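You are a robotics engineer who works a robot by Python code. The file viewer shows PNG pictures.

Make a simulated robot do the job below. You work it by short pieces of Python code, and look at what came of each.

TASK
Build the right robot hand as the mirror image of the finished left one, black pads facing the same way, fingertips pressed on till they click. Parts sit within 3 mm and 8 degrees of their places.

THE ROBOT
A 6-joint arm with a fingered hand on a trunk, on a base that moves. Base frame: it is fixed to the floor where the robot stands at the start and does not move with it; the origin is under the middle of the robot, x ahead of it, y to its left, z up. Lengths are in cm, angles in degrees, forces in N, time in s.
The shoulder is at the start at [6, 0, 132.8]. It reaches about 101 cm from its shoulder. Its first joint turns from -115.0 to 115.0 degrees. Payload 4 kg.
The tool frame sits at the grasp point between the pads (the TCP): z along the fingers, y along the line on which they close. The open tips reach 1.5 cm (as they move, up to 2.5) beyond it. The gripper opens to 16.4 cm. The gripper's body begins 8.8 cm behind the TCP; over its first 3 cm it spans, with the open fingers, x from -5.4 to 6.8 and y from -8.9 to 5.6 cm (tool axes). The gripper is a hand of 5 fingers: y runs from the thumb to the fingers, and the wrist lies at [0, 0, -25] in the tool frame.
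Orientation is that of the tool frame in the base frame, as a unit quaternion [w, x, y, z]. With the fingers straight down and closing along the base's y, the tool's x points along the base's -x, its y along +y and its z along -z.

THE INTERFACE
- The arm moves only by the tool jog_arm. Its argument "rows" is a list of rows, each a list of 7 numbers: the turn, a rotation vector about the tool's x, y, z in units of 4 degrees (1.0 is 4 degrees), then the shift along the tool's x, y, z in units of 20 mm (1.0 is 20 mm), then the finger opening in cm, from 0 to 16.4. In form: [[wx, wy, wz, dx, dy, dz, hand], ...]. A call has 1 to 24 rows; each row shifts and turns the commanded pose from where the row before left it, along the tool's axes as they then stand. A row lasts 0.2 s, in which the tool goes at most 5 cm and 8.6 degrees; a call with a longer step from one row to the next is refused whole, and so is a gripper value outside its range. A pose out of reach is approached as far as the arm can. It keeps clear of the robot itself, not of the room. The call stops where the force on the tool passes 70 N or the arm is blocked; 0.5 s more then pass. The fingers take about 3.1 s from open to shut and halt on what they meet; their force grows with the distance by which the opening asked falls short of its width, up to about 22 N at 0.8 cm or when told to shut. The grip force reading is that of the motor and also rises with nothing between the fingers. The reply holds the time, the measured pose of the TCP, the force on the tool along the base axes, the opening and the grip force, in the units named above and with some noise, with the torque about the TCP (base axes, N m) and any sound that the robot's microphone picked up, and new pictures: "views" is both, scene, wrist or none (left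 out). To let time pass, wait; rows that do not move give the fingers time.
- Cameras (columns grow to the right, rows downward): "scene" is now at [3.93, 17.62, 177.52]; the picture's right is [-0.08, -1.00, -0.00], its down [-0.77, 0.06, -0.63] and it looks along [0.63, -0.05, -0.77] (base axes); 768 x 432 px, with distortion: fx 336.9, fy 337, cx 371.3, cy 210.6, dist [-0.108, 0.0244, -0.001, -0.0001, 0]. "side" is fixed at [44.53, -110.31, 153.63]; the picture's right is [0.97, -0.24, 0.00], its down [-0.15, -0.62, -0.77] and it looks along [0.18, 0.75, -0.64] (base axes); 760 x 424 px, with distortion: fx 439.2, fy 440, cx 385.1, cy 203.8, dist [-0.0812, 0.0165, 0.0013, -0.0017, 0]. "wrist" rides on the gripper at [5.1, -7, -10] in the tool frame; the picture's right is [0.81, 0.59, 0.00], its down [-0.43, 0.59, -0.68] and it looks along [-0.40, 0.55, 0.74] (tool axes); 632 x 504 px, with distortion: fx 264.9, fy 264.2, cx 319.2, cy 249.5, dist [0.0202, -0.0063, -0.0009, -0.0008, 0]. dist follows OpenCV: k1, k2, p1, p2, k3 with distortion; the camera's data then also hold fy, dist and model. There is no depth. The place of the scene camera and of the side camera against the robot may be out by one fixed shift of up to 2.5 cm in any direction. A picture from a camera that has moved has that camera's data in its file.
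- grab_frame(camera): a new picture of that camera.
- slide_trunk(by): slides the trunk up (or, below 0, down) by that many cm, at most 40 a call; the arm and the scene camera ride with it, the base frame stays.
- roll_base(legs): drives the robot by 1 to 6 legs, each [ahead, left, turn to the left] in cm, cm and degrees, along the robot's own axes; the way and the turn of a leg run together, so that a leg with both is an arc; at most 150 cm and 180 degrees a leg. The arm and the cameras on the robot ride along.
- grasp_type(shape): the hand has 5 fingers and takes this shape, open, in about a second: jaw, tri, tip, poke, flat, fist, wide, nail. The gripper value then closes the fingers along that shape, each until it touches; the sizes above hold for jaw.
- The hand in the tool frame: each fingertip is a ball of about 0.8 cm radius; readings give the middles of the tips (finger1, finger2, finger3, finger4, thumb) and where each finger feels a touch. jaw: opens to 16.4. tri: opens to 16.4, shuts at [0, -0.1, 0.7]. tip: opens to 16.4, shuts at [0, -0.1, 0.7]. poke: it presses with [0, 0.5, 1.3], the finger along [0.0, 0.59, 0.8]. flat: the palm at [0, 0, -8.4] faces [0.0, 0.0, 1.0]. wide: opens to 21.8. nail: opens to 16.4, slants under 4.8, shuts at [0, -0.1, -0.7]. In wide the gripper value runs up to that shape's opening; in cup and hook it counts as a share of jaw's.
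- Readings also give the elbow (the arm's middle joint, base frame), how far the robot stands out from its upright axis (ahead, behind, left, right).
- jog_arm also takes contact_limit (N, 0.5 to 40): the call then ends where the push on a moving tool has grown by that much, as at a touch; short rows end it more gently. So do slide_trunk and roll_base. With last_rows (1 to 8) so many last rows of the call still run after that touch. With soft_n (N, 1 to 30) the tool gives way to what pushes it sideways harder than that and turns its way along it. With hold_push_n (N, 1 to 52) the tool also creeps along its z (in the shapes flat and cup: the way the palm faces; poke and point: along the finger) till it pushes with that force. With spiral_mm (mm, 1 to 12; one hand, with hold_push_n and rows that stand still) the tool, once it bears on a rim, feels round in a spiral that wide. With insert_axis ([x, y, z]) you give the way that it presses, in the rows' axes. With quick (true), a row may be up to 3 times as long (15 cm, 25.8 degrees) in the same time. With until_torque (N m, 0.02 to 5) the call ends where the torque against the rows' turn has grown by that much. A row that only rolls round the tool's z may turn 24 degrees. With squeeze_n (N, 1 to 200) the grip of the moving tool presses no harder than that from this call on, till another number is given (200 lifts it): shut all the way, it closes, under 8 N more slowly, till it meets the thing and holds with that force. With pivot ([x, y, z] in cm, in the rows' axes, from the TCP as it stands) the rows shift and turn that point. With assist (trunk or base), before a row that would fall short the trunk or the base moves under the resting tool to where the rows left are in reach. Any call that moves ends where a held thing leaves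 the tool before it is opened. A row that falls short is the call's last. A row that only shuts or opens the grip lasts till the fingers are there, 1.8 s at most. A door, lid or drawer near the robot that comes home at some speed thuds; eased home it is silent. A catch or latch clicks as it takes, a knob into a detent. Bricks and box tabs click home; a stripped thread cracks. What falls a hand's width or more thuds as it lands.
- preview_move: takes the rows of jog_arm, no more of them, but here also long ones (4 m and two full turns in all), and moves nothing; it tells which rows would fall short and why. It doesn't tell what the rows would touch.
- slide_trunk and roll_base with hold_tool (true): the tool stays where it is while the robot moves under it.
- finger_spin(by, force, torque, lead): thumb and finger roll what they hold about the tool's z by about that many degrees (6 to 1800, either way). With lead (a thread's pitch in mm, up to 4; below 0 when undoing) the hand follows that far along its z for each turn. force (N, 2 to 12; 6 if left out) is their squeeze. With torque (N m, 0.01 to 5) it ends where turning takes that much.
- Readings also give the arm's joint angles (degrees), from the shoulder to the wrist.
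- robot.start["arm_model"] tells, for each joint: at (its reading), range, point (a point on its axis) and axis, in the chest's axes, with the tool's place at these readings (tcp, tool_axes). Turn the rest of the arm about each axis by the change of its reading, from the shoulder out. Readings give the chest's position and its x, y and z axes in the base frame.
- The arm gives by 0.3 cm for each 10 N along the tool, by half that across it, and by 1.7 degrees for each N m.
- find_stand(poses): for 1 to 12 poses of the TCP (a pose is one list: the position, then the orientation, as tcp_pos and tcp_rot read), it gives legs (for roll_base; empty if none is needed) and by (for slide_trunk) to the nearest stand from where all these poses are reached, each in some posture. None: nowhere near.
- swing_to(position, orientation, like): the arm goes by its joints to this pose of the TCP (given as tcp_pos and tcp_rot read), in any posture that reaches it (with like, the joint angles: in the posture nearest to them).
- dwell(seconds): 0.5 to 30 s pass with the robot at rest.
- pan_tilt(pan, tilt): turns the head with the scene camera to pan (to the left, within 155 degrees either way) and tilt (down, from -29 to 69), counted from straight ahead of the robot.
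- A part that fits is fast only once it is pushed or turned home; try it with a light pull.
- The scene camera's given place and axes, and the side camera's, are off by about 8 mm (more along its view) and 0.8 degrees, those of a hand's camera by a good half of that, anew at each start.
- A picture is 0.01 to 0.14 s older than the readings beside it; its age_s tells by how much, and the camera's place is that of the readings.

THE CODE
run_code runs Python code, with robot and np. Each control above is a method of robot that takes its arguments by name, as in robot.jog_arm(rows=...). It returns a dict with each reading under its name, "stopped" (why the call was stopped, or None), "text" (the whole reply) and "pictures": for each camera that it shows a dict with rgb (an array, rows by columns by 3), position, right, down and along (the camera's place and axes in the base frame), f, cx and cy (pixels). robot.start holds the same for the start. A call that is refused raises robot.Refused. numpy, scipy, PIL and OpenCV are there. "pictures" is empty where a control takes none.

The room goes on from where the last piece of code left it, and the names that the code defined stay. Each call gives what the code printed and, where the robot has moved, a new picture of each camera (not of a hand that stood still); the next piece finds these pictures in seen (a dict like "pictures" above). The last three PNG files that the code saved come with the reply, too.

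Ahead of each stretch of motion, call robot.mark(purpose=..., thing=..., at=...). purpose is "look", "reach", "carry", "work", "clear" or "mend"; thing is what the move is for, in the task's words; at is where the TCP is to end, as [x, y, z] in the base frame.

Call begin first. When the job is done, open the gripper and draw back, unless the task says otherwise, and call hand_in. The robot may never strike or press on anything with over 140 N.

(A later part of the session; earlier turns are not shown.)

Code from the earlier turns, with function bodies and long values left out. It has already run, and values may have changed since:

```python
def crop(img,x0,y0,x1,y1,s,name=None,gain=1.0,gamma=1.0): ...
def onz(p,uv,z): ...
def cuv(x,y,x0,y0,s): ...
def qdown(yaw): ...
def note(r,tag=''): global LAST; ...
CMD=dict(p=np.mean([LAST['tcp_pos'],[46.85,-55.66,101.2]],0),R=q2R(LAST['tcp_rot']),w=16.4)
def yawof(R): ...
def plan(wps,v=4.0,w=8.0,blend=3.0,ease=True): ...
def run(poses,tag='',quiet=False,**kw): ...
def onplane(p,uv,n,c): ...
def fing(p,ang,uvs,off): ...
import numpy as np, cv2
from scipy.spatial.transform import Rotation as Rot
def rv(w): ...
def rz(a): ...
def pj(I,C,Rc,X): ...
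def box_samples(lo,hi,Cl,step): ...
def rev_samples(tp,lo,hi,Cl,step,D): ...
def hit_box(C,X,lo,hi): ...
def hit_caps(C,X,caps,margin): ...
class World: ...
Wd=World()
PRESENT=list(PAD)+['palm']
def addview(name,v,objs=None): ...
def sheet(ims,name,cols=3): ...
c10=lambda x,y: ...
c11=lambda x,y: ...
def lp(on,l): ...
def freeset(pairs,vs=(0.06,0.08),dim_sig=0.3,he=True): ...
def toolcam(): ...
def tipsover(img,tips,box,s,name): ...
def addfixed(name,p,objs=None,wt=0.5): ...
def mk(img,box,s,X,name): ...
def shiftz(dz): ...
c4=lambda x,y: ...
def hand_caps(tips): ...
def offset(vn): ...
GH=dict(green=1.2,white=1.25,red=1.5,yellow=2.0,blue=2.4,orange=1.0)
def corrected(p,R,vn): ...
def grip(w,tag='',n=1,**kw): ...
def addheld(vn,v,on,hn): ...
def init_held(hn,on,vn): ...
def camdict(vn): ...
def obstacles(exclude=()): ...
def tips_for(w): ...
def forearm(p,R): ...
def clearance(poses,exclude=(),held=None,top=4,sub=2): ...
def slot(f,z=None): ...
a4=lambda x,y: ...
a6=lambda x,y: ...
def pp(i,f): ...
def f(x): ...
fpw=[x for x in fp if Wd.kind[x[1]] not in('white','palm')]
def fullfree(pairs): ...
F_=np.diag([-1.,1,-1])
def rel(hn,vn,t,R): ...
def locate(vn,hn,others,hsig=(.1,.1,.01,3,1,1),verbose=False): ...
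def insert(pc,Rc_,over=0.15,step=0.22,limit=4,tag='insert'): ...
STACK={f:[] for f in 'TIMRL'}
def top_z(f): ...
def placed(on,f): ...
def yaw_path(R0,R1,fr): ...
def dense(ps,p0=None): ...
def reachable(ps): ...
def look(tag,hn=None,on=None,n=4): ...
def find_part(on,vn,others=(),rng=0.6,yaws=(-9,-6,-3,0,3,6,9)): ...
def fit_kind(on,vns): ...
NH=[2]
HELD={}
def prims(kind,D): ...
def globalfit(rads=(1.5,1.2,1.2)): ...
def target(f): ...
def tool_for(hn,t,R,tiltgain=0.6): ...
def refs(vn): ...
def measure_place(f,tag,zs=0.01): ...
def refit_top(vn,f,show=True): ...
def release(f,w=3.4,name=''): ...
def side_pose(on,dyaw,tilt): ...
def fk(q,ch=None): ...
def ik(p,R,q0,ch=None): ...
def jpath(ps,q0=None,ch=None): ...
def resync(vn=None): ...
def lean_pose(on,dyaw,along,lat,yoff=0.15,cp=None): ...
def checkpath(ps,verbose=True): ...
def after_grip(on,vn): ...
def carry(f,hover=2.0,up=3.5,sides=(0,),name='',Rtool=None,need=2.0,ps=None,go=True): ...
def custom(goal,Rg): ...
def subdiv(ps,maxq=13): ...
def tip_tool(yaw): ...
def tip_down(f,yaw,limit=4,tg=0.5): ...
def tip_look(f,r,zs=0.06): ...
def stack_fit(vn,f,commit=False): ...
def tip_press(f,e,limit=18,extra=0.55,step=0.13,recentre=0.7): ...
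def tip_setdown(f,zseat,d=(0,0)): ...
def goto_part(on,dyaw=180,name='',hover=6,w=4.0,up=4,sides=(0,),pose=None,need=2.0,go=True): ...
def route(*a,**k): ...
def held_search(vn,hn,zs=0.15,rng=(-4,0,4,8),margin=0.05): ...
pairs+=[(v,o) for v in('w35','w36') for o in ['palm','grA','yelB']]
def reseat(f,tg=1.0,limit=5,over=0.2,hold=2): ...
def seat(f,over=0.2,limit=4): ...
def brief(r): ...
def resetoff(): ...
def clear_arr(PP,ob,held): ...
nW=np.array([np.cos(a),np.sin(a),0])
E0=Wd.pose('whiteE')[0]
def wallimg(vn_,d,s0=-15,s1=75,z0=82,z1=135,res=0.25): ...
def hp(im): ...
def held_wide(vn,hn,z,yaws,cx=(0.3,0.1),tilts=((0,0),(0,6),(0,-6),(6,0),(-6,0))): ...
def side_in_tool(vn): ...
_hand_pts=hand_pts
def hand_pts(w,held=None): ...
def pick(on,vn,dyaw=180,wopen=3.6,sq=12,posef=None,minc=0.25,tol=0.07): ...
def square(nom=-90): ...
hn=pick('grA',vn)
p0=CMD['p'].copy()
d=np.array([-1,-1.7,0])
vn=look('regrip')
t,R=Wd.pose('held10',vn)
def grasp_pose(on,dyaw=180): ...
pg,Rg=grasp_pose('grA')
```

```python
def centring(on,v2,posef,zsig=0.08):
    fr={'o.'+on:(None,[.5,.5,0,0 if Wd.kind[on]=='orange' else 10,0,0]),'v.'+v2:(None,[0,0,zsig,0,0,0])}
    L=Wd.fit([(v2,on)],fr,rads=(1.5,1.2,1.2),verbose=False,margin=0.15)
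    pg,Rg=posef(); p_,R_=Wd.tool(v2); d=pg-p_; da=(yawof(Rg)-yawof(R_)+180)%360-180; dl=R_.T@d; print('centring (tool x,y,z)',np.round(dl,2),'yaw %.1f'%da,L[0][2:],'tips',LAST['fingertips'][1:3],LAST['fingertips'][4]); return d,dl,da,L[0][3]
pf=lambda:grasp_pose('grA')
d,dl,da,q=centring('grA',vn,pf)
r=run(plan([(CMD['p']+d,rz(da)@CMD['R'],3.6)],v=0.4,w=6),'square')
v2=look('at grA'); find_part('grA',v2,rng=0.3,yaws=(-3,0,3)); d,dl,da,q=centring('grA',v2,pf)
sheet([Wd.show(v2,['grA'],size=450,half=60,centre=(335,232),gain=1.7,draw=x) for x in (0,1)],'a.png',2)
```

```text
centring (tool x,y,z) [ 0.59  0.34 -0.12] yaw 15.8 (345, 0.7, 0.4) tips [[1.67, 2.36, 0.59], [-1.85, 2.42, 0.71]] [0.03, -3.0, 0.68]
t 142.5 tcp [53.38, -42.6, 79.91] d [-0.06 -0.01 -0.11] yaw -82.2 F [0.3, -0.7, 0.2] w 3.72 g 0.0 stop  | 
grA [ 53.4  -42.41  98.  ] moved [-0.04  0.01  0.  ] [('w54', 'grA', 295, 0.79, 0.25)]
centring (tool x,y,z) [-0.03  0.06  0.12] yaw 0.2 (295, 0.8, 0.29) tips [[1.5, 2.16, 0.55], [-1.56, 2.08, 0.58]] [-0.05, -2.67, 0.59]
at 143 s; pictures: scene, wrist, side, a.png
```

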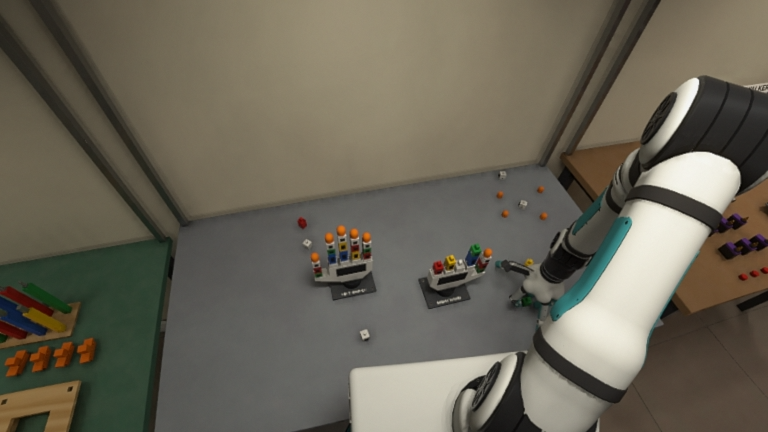

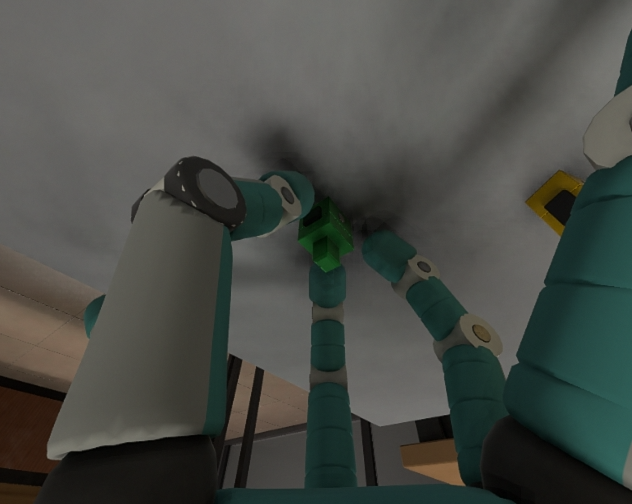

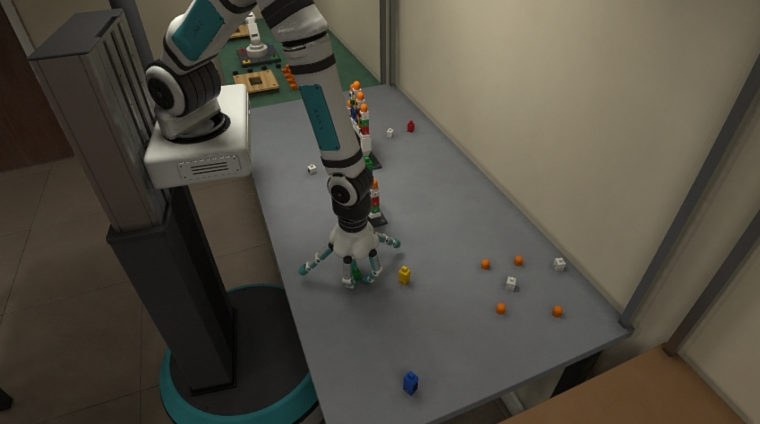

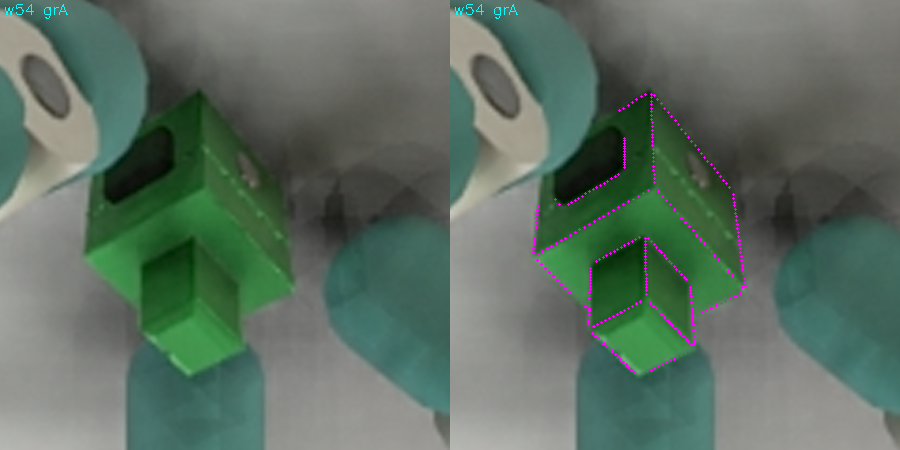

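```python
def after_grip(on,vn):
    hn='held%d'%NH[0]; NH[0]+=1; v2=look('closed '+on,hn,on)
    dp,dr=offset(vn); Wd.P['v.'+v2][:3]=CMD['p']+dp-Wd.views[v2]['p']
    p,Rt=Wd.tool(v2); t,R=Wd.pose(on); tl=F_@Rt.T@(t-p); Rl=F_@Rt.T@R; yw=np.degrees(np.arctan2(Rl[1,0],Rl[0,0])); tv=np.degrees(Rot.from_matrix(Rl@rz(-yw)).as_rotvec())
    Wd.P['o.'+hn]=np.r_[tl,yw+tv[2],tv[:2]]; Wd.kind[hn]=Wd.kind[on]; m=Wd.P['o.'+hn].copy(); ro=Wd.kind[on]=='orange'
    Wd.coarse(v2,hn,0.35,(0,) if ro else (-6,-4,-2,0,2,4,6),0.05)
    L=Wd.fit([(v2,hn)],{'o.'+hn:(m,[.3,.3,.04,0 if ro else 10,2,2])},rads=(2.5,1.5,1.2,1.2),margin=-0.05 if ro else 0.1,verbose=False)
    print('expected',np.round(m,2),'held',np.round(Wd.P['o.'+hn],2),L[0][2:]); HELD.update(on=on,hn=hn,prior=m,vn=v2,ok=L[0][3]>0.68 and LAST['width']>1.3); PRESENT.remove(on)
    sheet([Wd.show(v2,[hn],size=400,half=52,centre=(330,232),gain=1.7,draw=d) for d in (0,1)],'b.png',2); return hn
r=grip(0,'close',squeeze_n=7); hn=after_grip('grA',v2); resetoff(); print(LAST['fingertips'])
if square(): vn=carry('L',name='green segment onto the little finger',sides=(0,4,8),need=2.0,hover=1.8); print(LAST['fingertips'])
```

```text
t 144.0 tcp [53.38, -42.6, 79.92] d [-0.06 -0.01 -0.1 ] yaw -82.3 F [-0.5, 0.2, 0.2] w 2.22 g 7.2 stop  | mean force: [0.2, -0.16, 0.17] | touch: [-, [0.98, 0.94, 0.6], [-0.92, 0.91, 0.67], -, [-0.02, -1.33, 0.62]]
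expected [  0.02  -0.13  -2.07 -89.71   0.15   0.29] held [ -0.05   0.    -2.06 -88.49   0.59   2.2 ] (250, 0.86, 0.28)
[[10.39, -3.36, -0.27], [1.14, 1.58, 0.59], [-1.02, 1.48, 0.65], [-10.14, -3.31, -0.16], [0.06, -1.86, 0.61]]
route 16 rows, margin 0.10 (0.68, '@redB', 'held', np.int64(15)) ends 0.10 0.68 [ 53.5 -42.1 102.1] [ 59.  -17.7 102.1]
seat clearance [('@yelA', 0.09, 'f3.2', 0), ('@redB', 0.45, 'f2.2', 0), ('@grC', 0.74, 'f4.1', 0)]
joints end [ -1.   8. 137.  -2.  35.  -4.] min|q5| 16.6 max step [6. 6. 2. 0. 5. 7.]  0.0
t 148.2 tcp [59.17, -17.31, 96.62] d [ 0.05 -0.13  0.01] yaw 5.6 F [0.5, -0.9, -0.6] w 2.16 g 7.1 stop  | touch: [-, [0.91, 0.92, 0.55], [-0.83, 0.83, 0.77], -, [0.0, -1.32, 0.65]]
w56 v [ 0.01  0.02  0.09  0.02 -0.08  0.02] held [ -0.03  -0.01  -2.05 -89.82   0.13   1.46] REL (array([-0.01,  0.12,  1.85]), array([-0.2, -0.3, -1.6])) [('palm', 231, 0.89, 0.2), ('@blueA', 5, 0.8, 0.3), ('@redB', 174, 0.87, 0.17), ('@yelA', 65, 0.74, 0.2), ('held11', 238, 0.89, 0.19)]
[[9.38, -3.05, 0.27], [1.14, 1.58, 0.59], [-1.1, 1.46, 0.67], [-9.51, -3.12, 0.41], [0.06, -1.86, 0.61]]
at 148 s; pictures: scene, wrist, side, b.png, a.png
```

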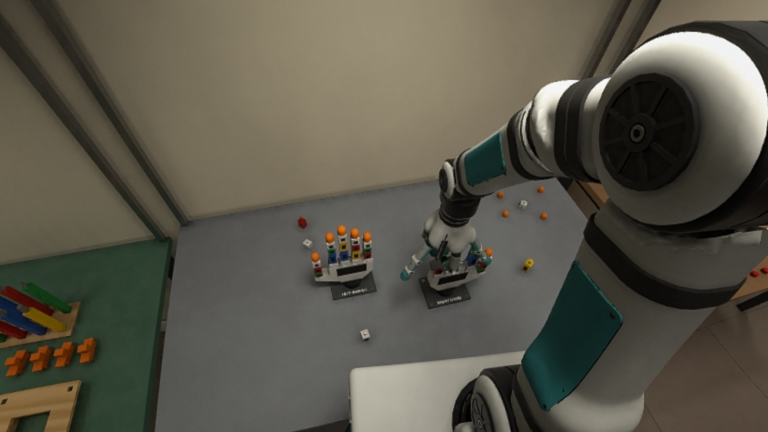

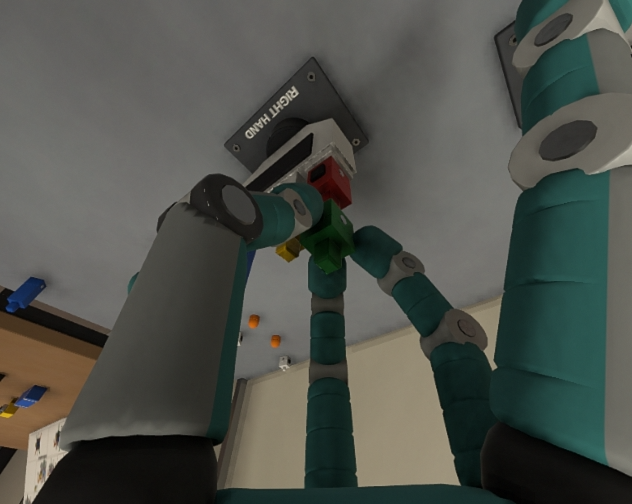

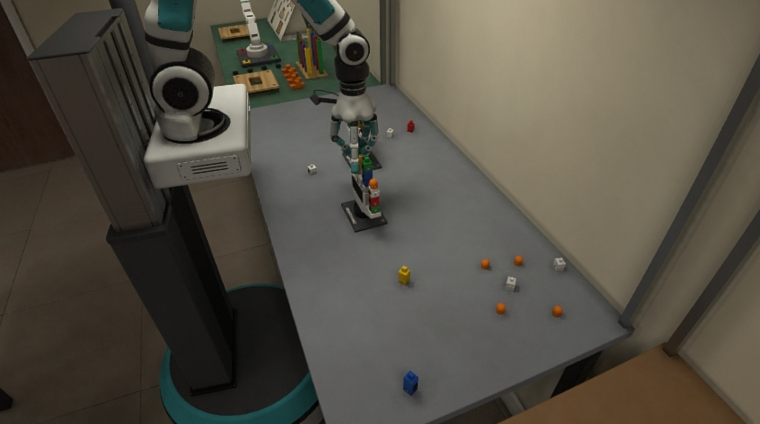

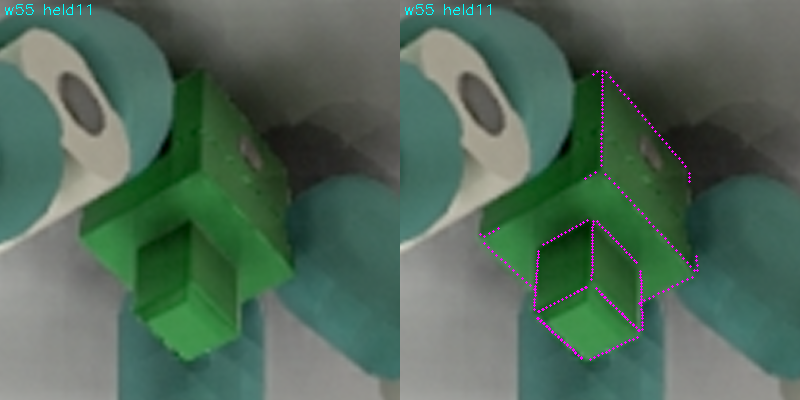

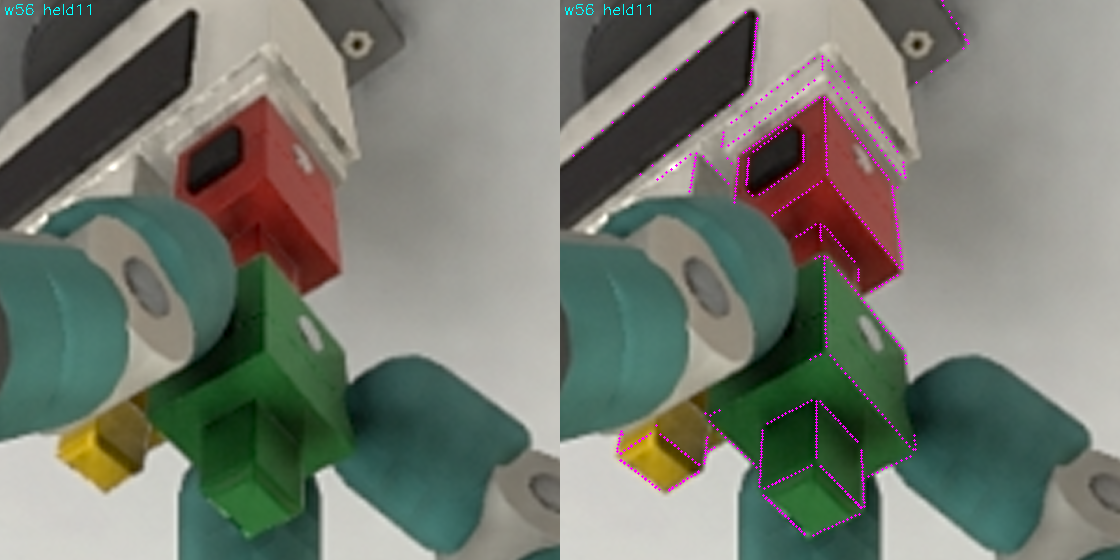

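```python
e=seat('L')
if abs(e[0][2])<0.22:
    release('L',name='green segment on the little finger')
    GH['blue']=3.4
    vn=goto_part('blueB',dyaw=0,name='blue segment for the middle finger',sides=(0,5,-5),need=2.5,hover=5)
```

```text
t 150.8 tcp [59.0, -17.22, 94.88] d [-0.09 -0.15  0.32] yaw 7.2 F [0.1, -0.2, 1.4] w 2.28 g 6.9 stop stopped in row 10: the force on the tool chan | touch: [-, [0.93, 0.82, 0.62], [-0.87, 0.99, 0.65], -, [-0.05, -1.33, 0.73]]
w57 v [ 0.09  0.04  0.07  0.06 -0.08 -0.06] held [ -0.04  -0.03  -2.02 -89.25  -0.54   1.57] REL (array([-0.  ,  0.01,  0.1 ]), array([-0.2, -0.5,  0.5])) [('palm', 210, 0.89, 0.2), ('@redB', 98, 0.83, 0.21), ('@yelA', 152, 0.8, 0.22), ('held11', 246, 0.86, 0.19)]
t 152.3 tcp [59.0, -17.23, 94.84] d [-0.09 -0.16  0.05] yaw 7.2 F [-0.1, -0.4, -0.2] w 3.38 g 0.2 stop  | mean force: [-0.09, 0.44, 0.87]
placed @grA [-0.09 -4.17 14.94 -0.36 -0.38  0.22] v [0.09 0.04 0.06] [('@redB', 118, 0.91, 0.18), ('@grA', 297, 0.79, 0.23)]
route 19 rows, margin 0.10 (0.25, '@grA', 'f3.2', np.int64(0)) ends 0.25 2.74 [ 58.9 -23.6 104.8] [ 58.5 -44.3 104.8]
joints end [58. 55. 76.  0. 50. -2.] min|q5| 34.9 max step [6. 6. 7. 0. 5. 2.]  0.0
t 157.3 tcp [58.07, -71.58, 86.96] d [ 0.12 -0.07 -0.07] yaw -56.8 F [0.1, -1.2, 0.0] w 3.89 g 0.0 stop  | 
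blueB [ 57.87 -71.29 -56.77] moved [ 0.08 -0.01 -0.12] [('w59', 'blueB', 188, 0.87, 0.2)]
at 157 s; pictures: scene, wrist, side, b.png, a.png
```

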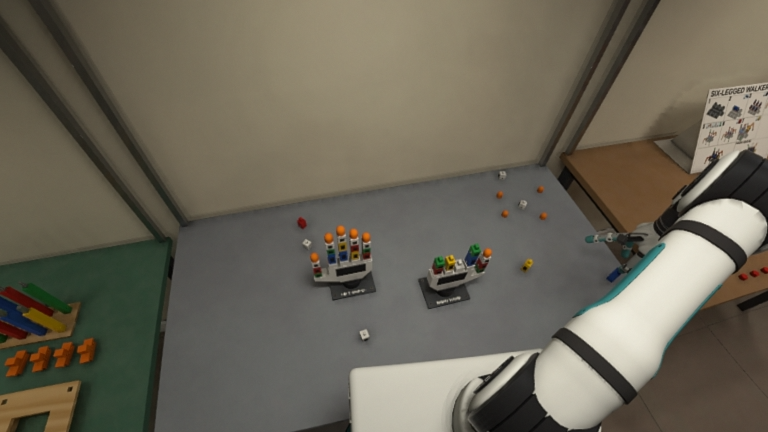

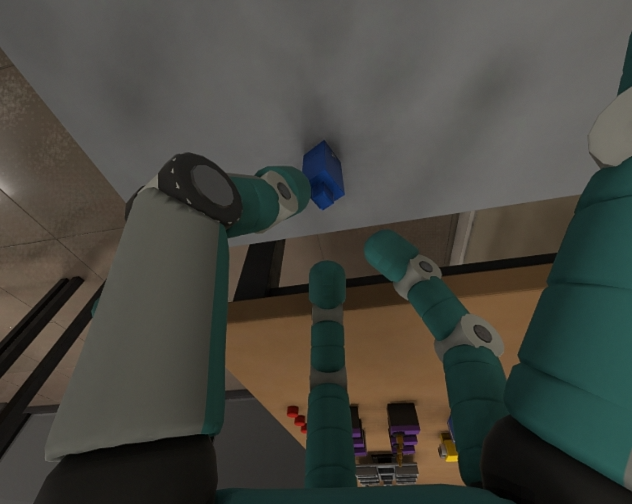

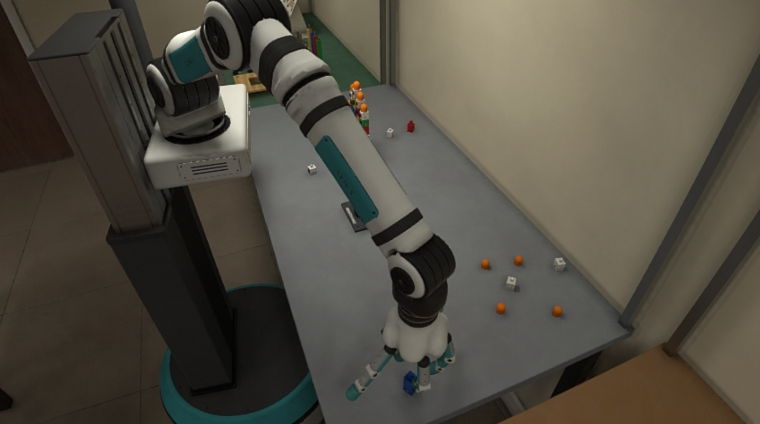

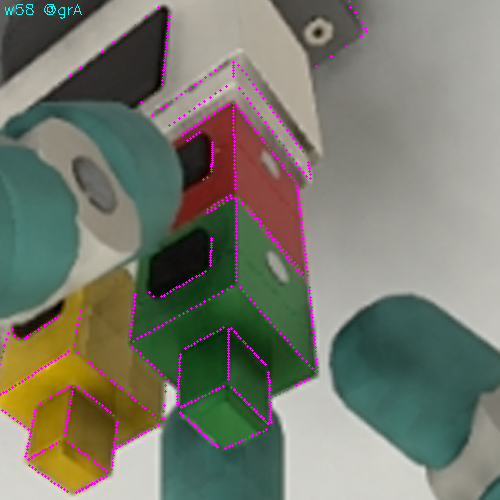

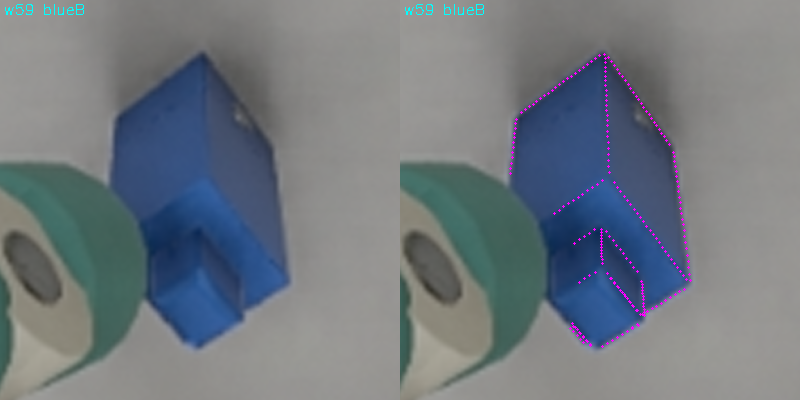

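```python
def grasp_pose(on,dyaw=180):
    t,R=Wd.pose(on); Rg=qdown(Wd.P['o.'+on][3]+dyaw); return t+[0,0,GH[Wd.kind[on]]+0.7]+Rg[:,1]*(0 if Wd.kind[on]=='orange' else 0.17 if dyaw==180 else 0.22),Rg
def pick(on,vn,dyaw=180,wopen=3.6,sq=7,posef=None,minc=0.25,tol=0.06):
    posef=posef or (lambda:grasp_pose(on,dyaw)); pg,Rg=posef(); pc,Rc_=corrected(pg,Rg,vn)
    ps=plan([(pc+[0,0,3.0],Rc_,None),(pc,None,wopen)],v=2.0,blend=1.5)
    c=[x for x in clearance(ps,exclude=[on],top=3) if x[0]!='table']; print('down clearance',c[0])
    if c[0][1][0]<minc or not checkpath(ps): print('NOT GOING'); return None
    r=run(ps,'down '+on,quiet=True)
    if r['stopped'] or 'out of reach' in r['text'] or np.linalg.norm(np.array(r['tcp_pos'])-pg)>0.55: brief(r); print('NOT THERE'); return None
    return close_on(on,posef,sq,tol)
def close_on(on,posef,sq=7,tol=0.06):
    for k in range(3):
        v2=look('at '+on); find_part(on,v2,rng=0.36,yaws=(-3,0,3)); d,dl,da,q=centring(on,v2,posef)
        if q<0.62: sheet([Wd.show(v2,[on],size=400,half=52,centre=(330,232),gain=1.7,draw=x) for x in (0,1)],'b.png',2); print('BAD FIT'); return None
        if k==2 or Wd.kind[on]=='orange' or not(abs(dl[0])>tol+0.02*k or abs(dl[1])>0.16 or abs(da)>1.5): break
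        run([(CMD['p']+0.8*d*[1,1,0],rz(da)@CMD['R'],CMD['w'])],'centre',quiet=True)
    r=grip(0,'close '+on,squeeze_n=sq); return after_grip(on,v2)
crop(Wd.views['w59']['img'],430,195,510,280,8,'c.png',1.8,0.8)
hn=pick('blueB',vn,dyaw=0); resetoff()
if hn and square(90): vn=carry('M',name='blue segment onto the middle finger peg',sides=(0,5,-5),need=2.0,hover=1.8)
```

```text
down clearance ('yelB', (13.94, 'f1.2', 3))
joints end [58. 59. 75. -0. 45. -1.] min|q5| 45.3 max step [0. 2. 1. 0. 2. 0.]  0.0
blueB [ 57.74 -71.31 -56.78] moved [-0.13 -0.01 -0.02] [('w60', 'blueB', 247, 0.83, 0.31)]
centring (tool x,y,z) [0.1  0.05 0.03] yaw 0.3 (247, 0.87, 0.19) tips [[1.46, 2.13, 0.74], [-1.5, 2.16, 0.74]] [-0.1, -2.55, 0.69]
blueB [ 57.81 -71.25 -56.85] moved [ 0.07  0.11 -0.46] [('w61', 'blueB', 246, 0.85, 0.28)]
centring (tool x,y,z) [-0.04  0.07  0.02] yaw 0.2 (246, 0.87, 0.2) tips [[1.46, 2.13, 0.74], [-1.5, 2.16, 0.74]] [-0.1, -2.55, 0.69]
t 160.5 tcp [57.96, -71.44, 81.94] d [ 0.01 -0.02 -0.14] yaw -56.8 F [-0.3, -0.1, 0.9] w 1.87 g 6.4 stop  | mean force: [0.12, -0.04, 0.16] | touch: [-, [0.86, 0.92, 0.69], [-0.84, 0.94, 0.7], -, [0.03, -1.14, 0.6]]
expected [ 0.03 -0.15 -4.12 90.23  0.03  0.16] held [-0.03 -0.11 -4.13 90.64 -0.44  1.11] (239, 0.83, 0.2)
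route 19 rows, margin 0.09 (1.02, '@grC', 'held', np.int64(16)) ends 0.00 0.23 [ 58.8 -47.1 105.6] [ 59.7 -23.8 105.6]
seat clearance [('@yelA', 0.22, 'f3.2', 0), ('@blueA', 0.23, 'f2.2', 0), ('@grC', 0.31, 'f2.2', 0)]
joints end [  9.   9. 135.   1.  37. 162.] min|q5| 37.0 max step [ 6.  6.  7.  0.  6. 13.]  0.0
t 165.4 tcp [59.73, -23.0, 97.28] d [-0.01 -0.22  0.17] yaw -172.6 F [-0.8, 0.8, 0.1] w 1.92 g 6.8 stop  | touch: [-, [0.93, 0.87, 0.72], [-0.95, 0.87, 0.74], -, [0.03, -1.27, 0.56]]
w63 v [ 0.14  0.03 -0.05 -0.02 -0.02  0.01] held [ 0.02 -0.07 -4.13 91.48  0.23 -0.01] REL (array([-0.11,  0.16,  1.83]), array([-0.9, -0.5,  0.9])) [('palm', 232, 0.91, 0.17), ('@grB', 41, 0.9, 0.22), ('@redC', 94, 0.94, 0.16), ('@whiteC', 102, 0.59, 0.37), ('@blueA', 114, 0.82, 0.2), ('@orA', 93, 0.55, 0.52), ('@yelA', 50, 0.22, 0.66), ('@grC', 322, 0.81, 0.27), ('@grA', 45, 0.98, 0.18), ('held12', 205, 0.83, 0.19)]
at 165 s; pictures: scene, wrist, side, c.png, b.png, a.png
```

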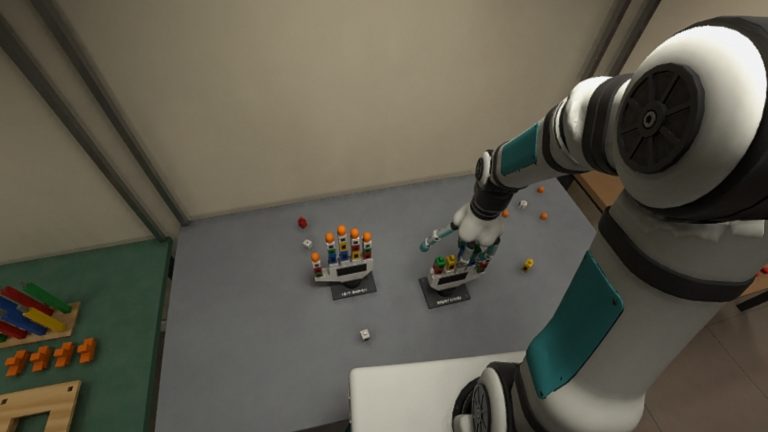

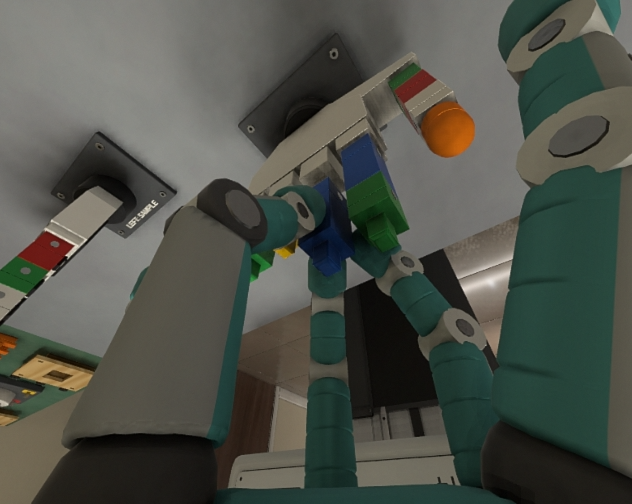

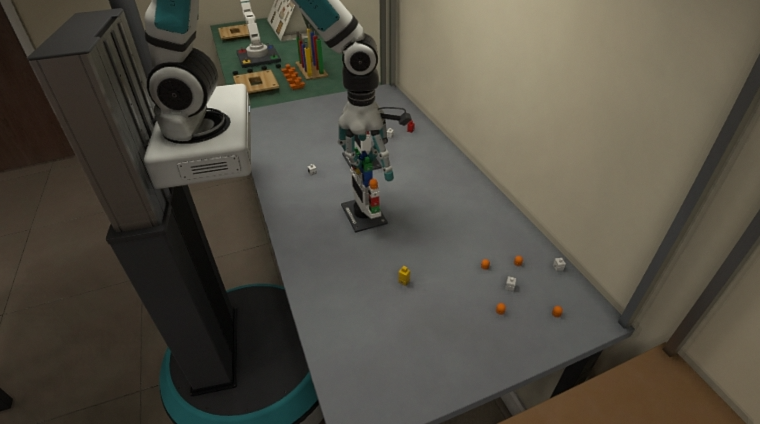

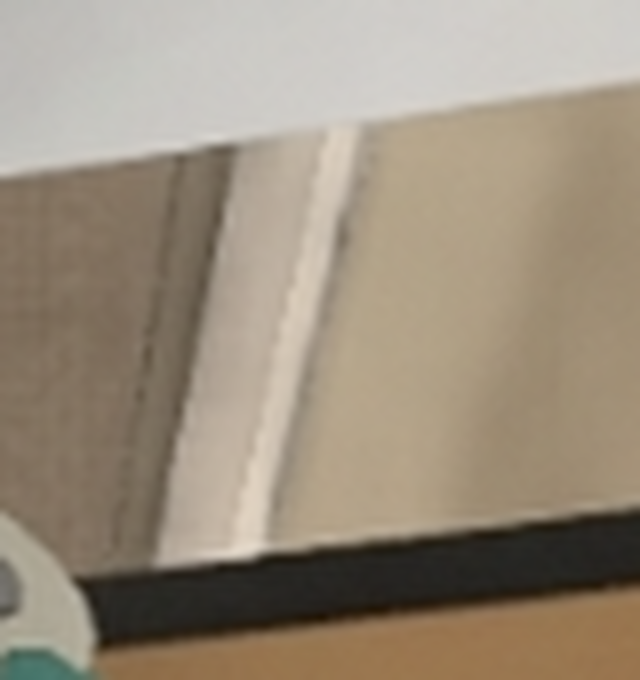

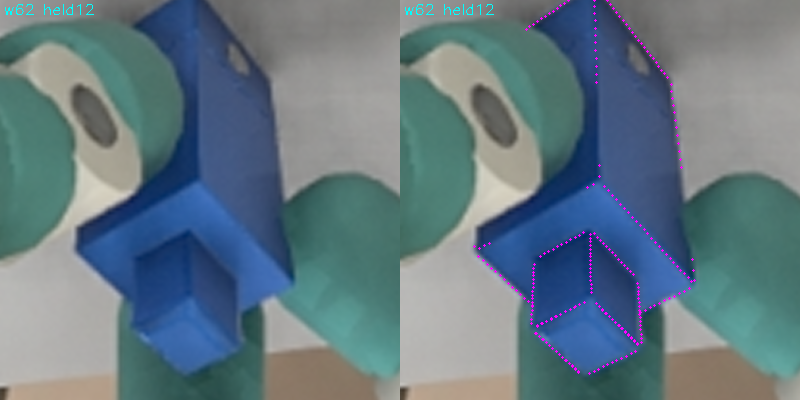

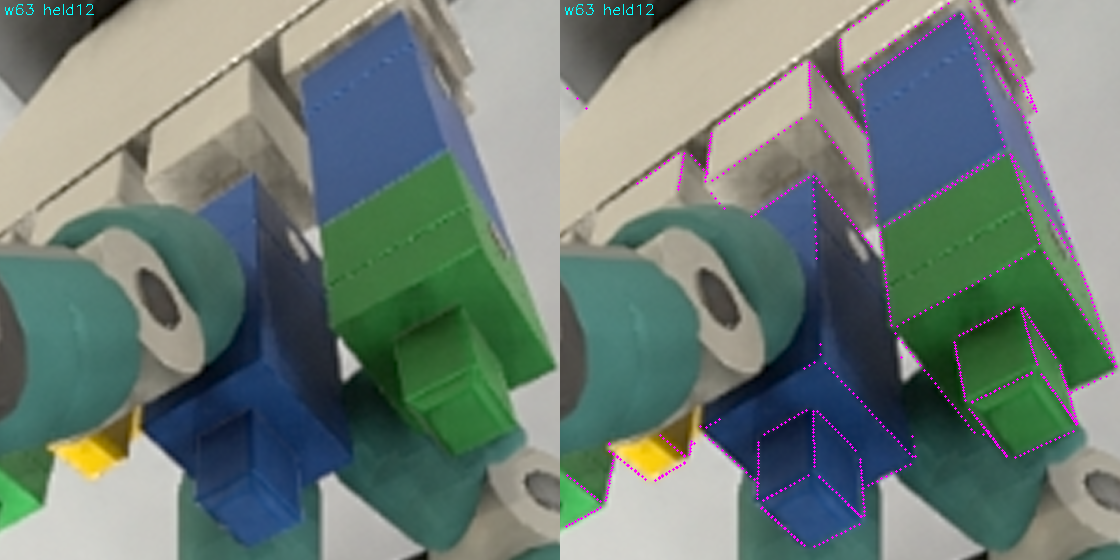

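```python
c8=lambda x,y:cuv(x,y,430,195,8); p=camdict('w59')
df=(onz(p,[c8(235,145),c8(160,565)],0)-E0)@nW; Xs=[onplane(p,u,nW,nW@E0+df.mean()) for u in (c8(332,128),c8(232,555))]; hs=np.mean([x[2] for x in Xs])
print('skirting foot',df,'height',hs,'wall',(onz(p,[c8(362,125),c8(265,552)],hs)-E0)@nW)
pairs+=[('w63',o) for o in ['palm','@blueA','@grC','@redC','@whiteC','@orA','held12']]+[('w47',o) for o in ['palm','@redB','@yelA','@blueA','grA0'][:4]]
pairs=[x for x in pairs if not(x[1] in('grA','blueA','yelA') )]; fpw=[x for x in fpw if x[1] not in('grA','blueA','yelA')]
L=globalfit((2,1.5,1.2,1.2)); print([l[1:] for l in L if l[0]=='w63'],np.round(Wd.P['v.w63'],2)); print({f:[np.round(Wd.P['o.'+o][:4],2).tolist() for o in STACK[f]] for f in STACK})
print(rel('held12','w63',*target('M')))
e=seat('M')
```

```text
skirting foot [3.94997711 4.48873401] height 8.594058318091854 wall [5.60872229 6.06612776]
he [-0.59  0.11  0.94  0.09  0.05 -0.05] zt [77.94] palm [ 59.64 -21.34   0.   188.09   0.     0.  ]
{'D': 1.98, 'W': 1.78, 'Hgreen': 2.04, 'Hred': 2.73, 'Hyellow': 3.55, 'Hblue': 4.38, 'Hwhite': 2.24, 'pD': 0.96, 'pW': 0.81, 'pH': 1.11, 'wD': 0.68, 'wH': 0.69, 'oD': 1.86, 'oH': 2.1, 'oR': 0.9, 'zT': 7.74, 'zI': 12.89, 'zM': 13.28, 'zR': 12.89, 'zL': 12.08, 'zP': 11.21, 'ch': -0.0, 'cH': 0.01}
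[('palm', 232, 0.92, 0.18), ('@blueA', 116, 0.86, 0.19), ('@grC', 324, 0.84, 0.2), ('@redC', 92, 0.93, 0.18), ('@whiteC', 101, 0.72, 0.32), ('@orA', 93, 0.69, 0.26), ('held12', 200, 0.84, 0.2)] [ 0.09  0.02 -0.03  0.03 -0.05  0.04]
{'T': [[-0.03, 8.22, 7.68, 0.02], [-0.05, 8.23, 9.81, 0.34], [-0.06, 8.26, 12.59, -0.1], [-0.03, 8.23, 14.96, 0.0]], 'I': [[-0.01, 4.21, 12.94, 0.26], [-0.0, 4.23, 17.39, -0.89]], 'M': [], 'R': [[0.01, -1.41, 12.97, 1.86]], 'L': [[-0.02, -4.21, 12.16, -0.95], [-0.07, -4.18, 14.94, -0.43]]}
(array([-0.11,  0.16,  1.85]), array([-1. , -0.6,  0.9]))
w64 v [-0.04  0.   -0.05 -0.06 -0.05  0.03] held [ 0.02 -0.09 -4.13 91.57  0.22 -0.13] REL (array([-0.03,  0.04,  1.35]), array([-0.1, -0. ,  0. ])) [('palm', 234, 0.92, 0.17), ('@grB', 42, 0.9, 0.2), ('@redC', 95, 0.94, 0.17), ('@whiteC', 104, 0.79, 0.33), ('@blueA', 119, 0.9, 0.17), ('@orA', 95, 0.63, 0.2), ('@yelA', 65, 0.52, 0.46), ('@grC', 329, 0.83, 0.21), ('@grA', 42, 0.93, 0.18), ('held12', 205, 0.85, 0.29)]
t 168.6 tcp [59.71, -22.69, 95.35] d [ 0.18 -0.15  0.22] yaw -173.5 F [1.5, -0.3, 1.2] w 1.91 g 6.9 stop stopped in row 8: the force on the tool chang | touch: [-, [1.04, 0.81, 0.69], [-0.78, 0.88, 0.7], -, [-0.02, -1.21, 0.66]]
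w65 v [-0.02 -0.01 -0.   -0.05  0.01  0.06] held [ 0.04 -0.11 -4.14 88.55 -0.05 -0.01] REL (array([ 0.02, -0.1 , -0.02]), array([ 0. ,  0.3, -3. ])) [('palm', 209, 0.87, 0.17), ('@grB', 48, 0.83, 0.2), ('@redC', 103, 0.89, 0.18), ('@whiteC', 118, 0.81, 0.2), ('@blueA', 126, 0.79, 0.2), ('@orA', 102, 0.64, 0.3), ('@yelA', 123, 0.48, 0.57), ('@grC', 348, 0.84, 0.29), ('@grA', 31, 0.97, 0.3), ('held12', 209, 0.63, 0.33)]
at 169 s; pictures: scene, wrist, side, a.png
```

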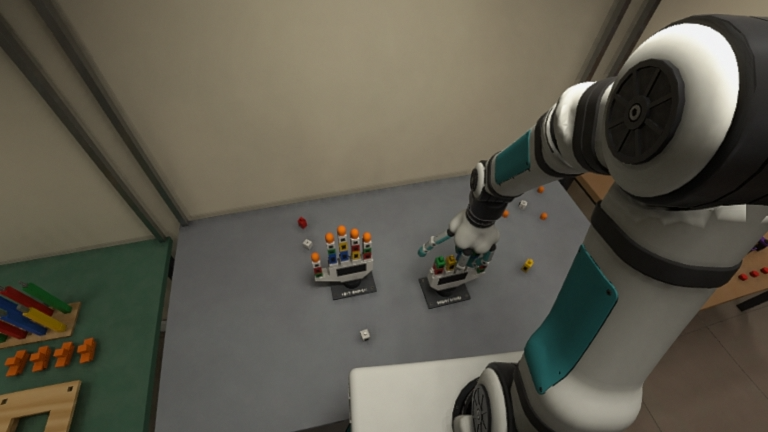

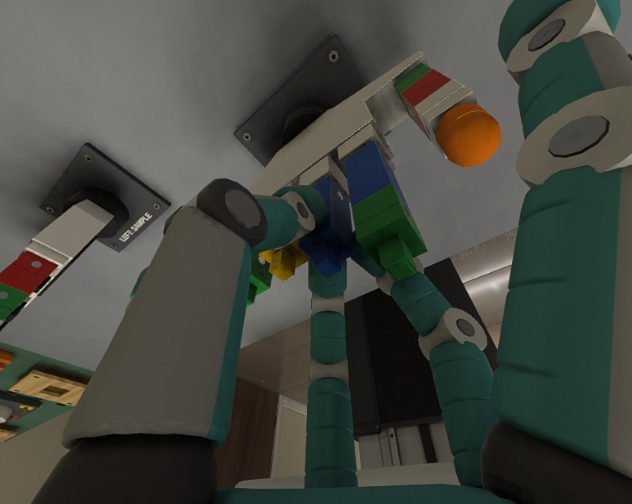

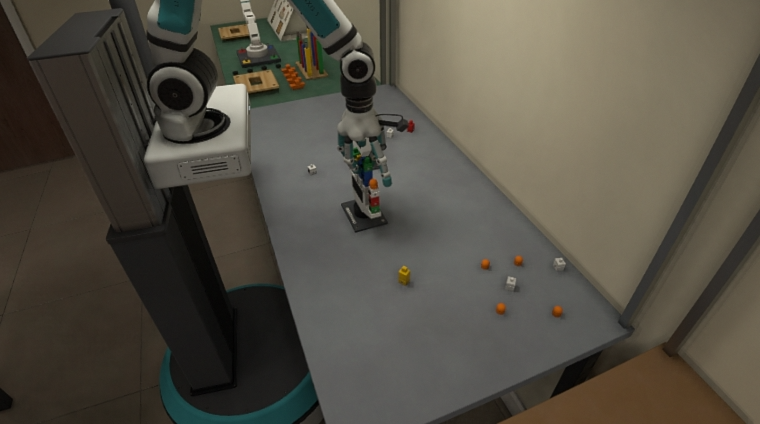

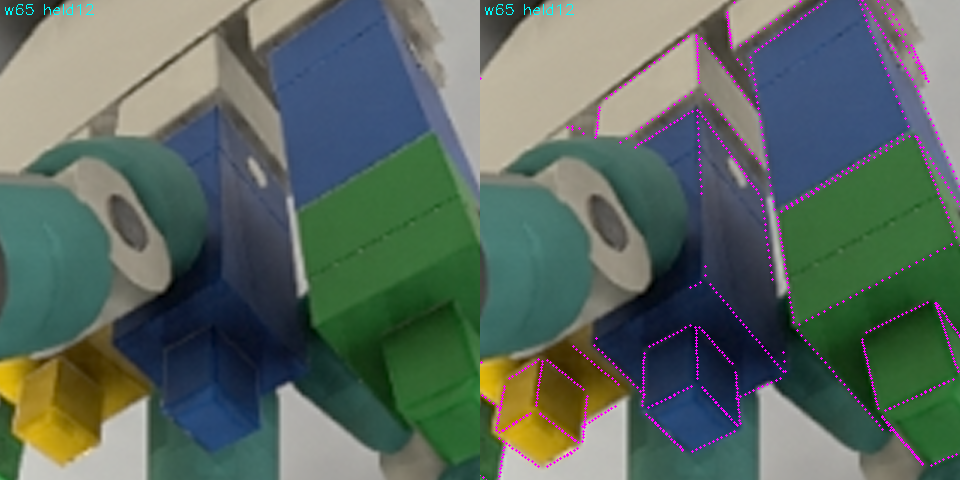

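```python
WALL=99.89+5.4
release('M',w=3.3,name='blue segment on the middle finger')
vn=goto_part('whiteA',name='white segment for the little finger',sides=(0,-5,-10),need=2.5,hover=5,up=5)
```

```text
t 170.1 tcp [59.76, -22.69, 95.32] d [ 0.23 -0.15  0.04] yaw -173.5 F [0.1, 0.6, -0.2] w 3.22 g 0.1 stop  | mean force: [0.22, -0.43, 0.6]
placed @blueB [-0.05  1.4  13.3  -0.87  0.27  0.77] v [-0.04 -0.01 -0.01] [('@blueB', 246, 0.78, 0.27)]
route 17 rows, margin 0.11 (0.38, '@blueB', 'f5.2', np.int64(0)) ends 0.37 3.26 [ 69.2 -13.  101.8] [ 76.    2.4 101.8]
joints end [-32.  53.  82.   0.  45. 157.] min|q5| 35.6 max step [4. 5. 5. 0. 5. 2.]  0.0
t 174.1 tcp [76.68, 15.9, 84.79] d [ 0.1  -0.11 -0.15] yaw -125.2 F [-0.9, 0.3, 0.2] w 3.85 g 0.1 stop  | 
whiteA [76.68 15.96 55.21] moved [ 0.01 -0.19  0.31] [('w67', 'whiteA', 184, 0.83, 0.18)]
at 174 s; pictures: scene, wrist, side, b.png, a.png
```

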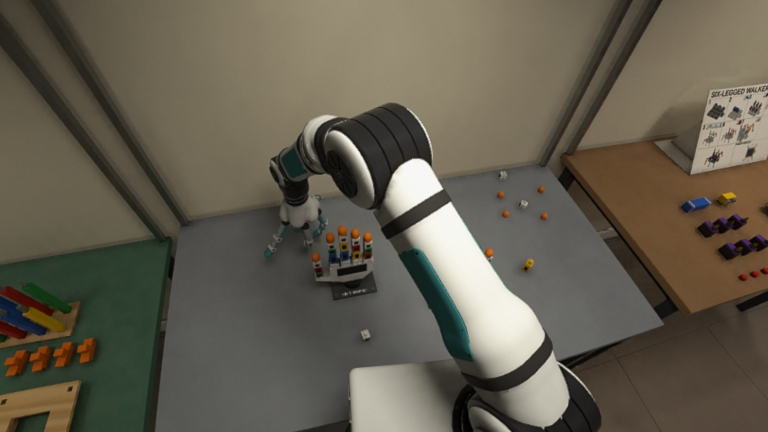

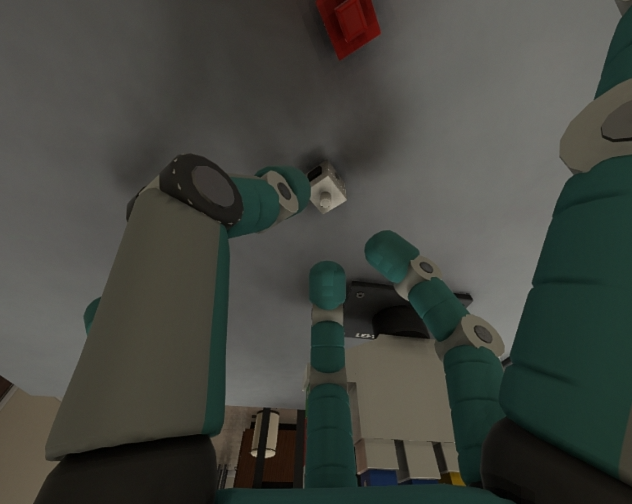

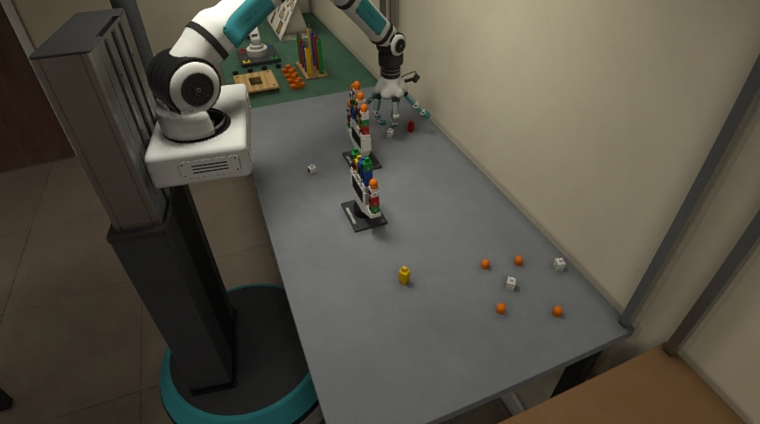

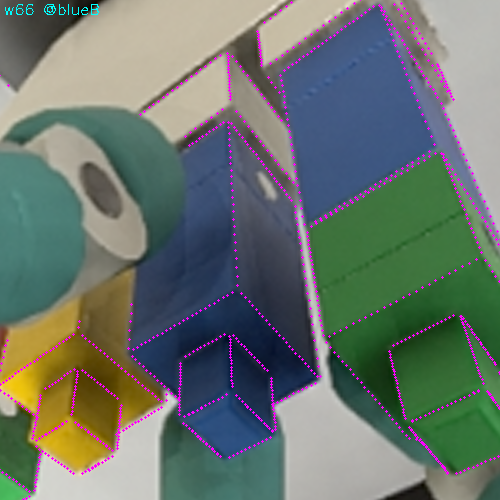

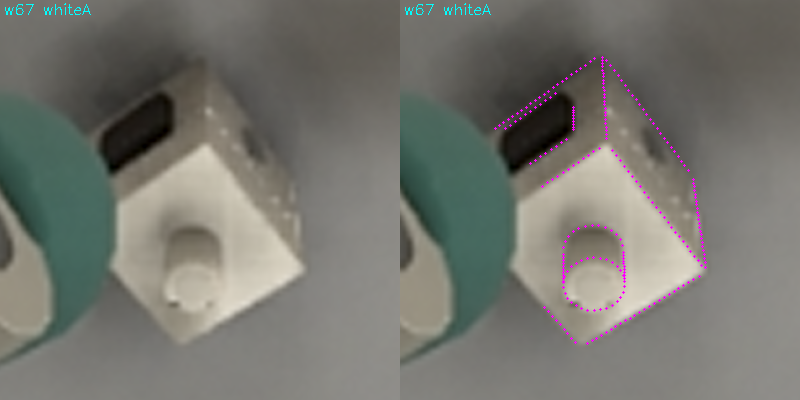

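```python
find_part('redA',vn,rng=0.5)
hn=pick('whiteA',vn); resetoff()
if hn and square(): vn=carry('L',name='white segment onto the little finger',sides=(0,5,10),need=2.5,hover=1.8)
```

```text
redA [84.37 17.79 47.44] moved [ 0.06  0.33 -8.08] [('w67', 'redA', 119, 0.82, 0.27)]
down clearance ('redA', (3.74, 'f1.1', 3))
joints end [-32.  58.  80.   0.  41. 156.] min|q5| 41.0 max step [0. 2. 1. 0. 1. 0.]  0.0
whiteA [76.72 15.86 55.  ] moved [ 0.04 -0.1  -0.21] [('w68', 'whiteA', 253, 0.74, 0.31)]
centring (tool x,y,z) [-0.06  0.1   0.17] yaw -0.4 (254, 0.72, 0.21) tips [[1.53, 2.24, 0.67], [-1.5, 2.09, 0.56]] [0.03, -2.64, 0.68]
whiteA [76.62 15.87 54.75] moved [-0.    0.04  0.2 ] [('w69', 'whiteA', 252, 0.87, 0.19)]
centring (tool x,y,z) [0.04 0.03 0.12] yaw -0.2 (253, 0.85, 0.19) tips [[1.53, 2.24, 0.67], [-1.5, 2.09, 0.56]] [0.03, -2.64, 0.68]
t 177.2 tcp [76.43, 15.74, 80.01] d [ 0.15 -0.12 -0.09] yaw -125.2 F [-0.1, -0.4, 0.0] w 2.21 g 7.2 stop  | mean force: [-0.02, 0.07, 0.1] | touch: [-, [0.9, 0.99, 0.58], [-0.87, 1.12, 0.58], -, [-0.05, -1.18, 0.7]]
expected [ -0.05  -0.13  -2.12 -90.19   0.22   0.22] held [ -0.03   0.05  -2.07 -89.99   0.38  -0.36] (207, 0.85, 0.19)
route 21 rows, margin 0.10 (0.65, '@grA', 'held', np.int64(20)) ends 0.10 0.65 [ 78.6   9.6 109.2] [ 72.1  -3.  109.2]
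seat clearance [('@grA', 0.43, 'f2.2', 0), ('@grC', 0.73, 'f4.2', 0), ('@yelA', 0.94, 'f3.2', 0)]
joints end [  1.   5. 137.   0.  39. -10.] min|q5| 39.1 max step [ 4.  4.  6.  0.  4. 11.]  0.0
t 181.9 tcp [59.39, -17.6, 98.55] d [ 0.34 -0.32 -0.19] yaw 7.7 F [0.3, -0.4, -0.8] w 2.21 g 7.5 stop  | touch: [-, [1.02, 1.0, 0.6], [-0.81, 1.06, 0.53], -, [0.02, -1.21, 0.68]]
w71 v [-0.1   0.03  0.09  0.06 -0.08 -0.04] held [ -0.03   0.05  -2.07 -89.66   0.63  -0.39] REL (array([-0.19,  0.24,  1.66]), array([0.2, 0.5, 0.3])) [('palm', 256, 0.88, 0.17), ('@redB', 152, 0.8, 0.3), ('@yelA', 34, 0.85, 0.19), ('@grA', 162, 0.81, 0.2), ('@blueB', 49, 0.69, 0.34), ('held13', 204, 0.84, 0.18)]
at 182 s; pictures: scene, wrist, side, b.png, a.png
```

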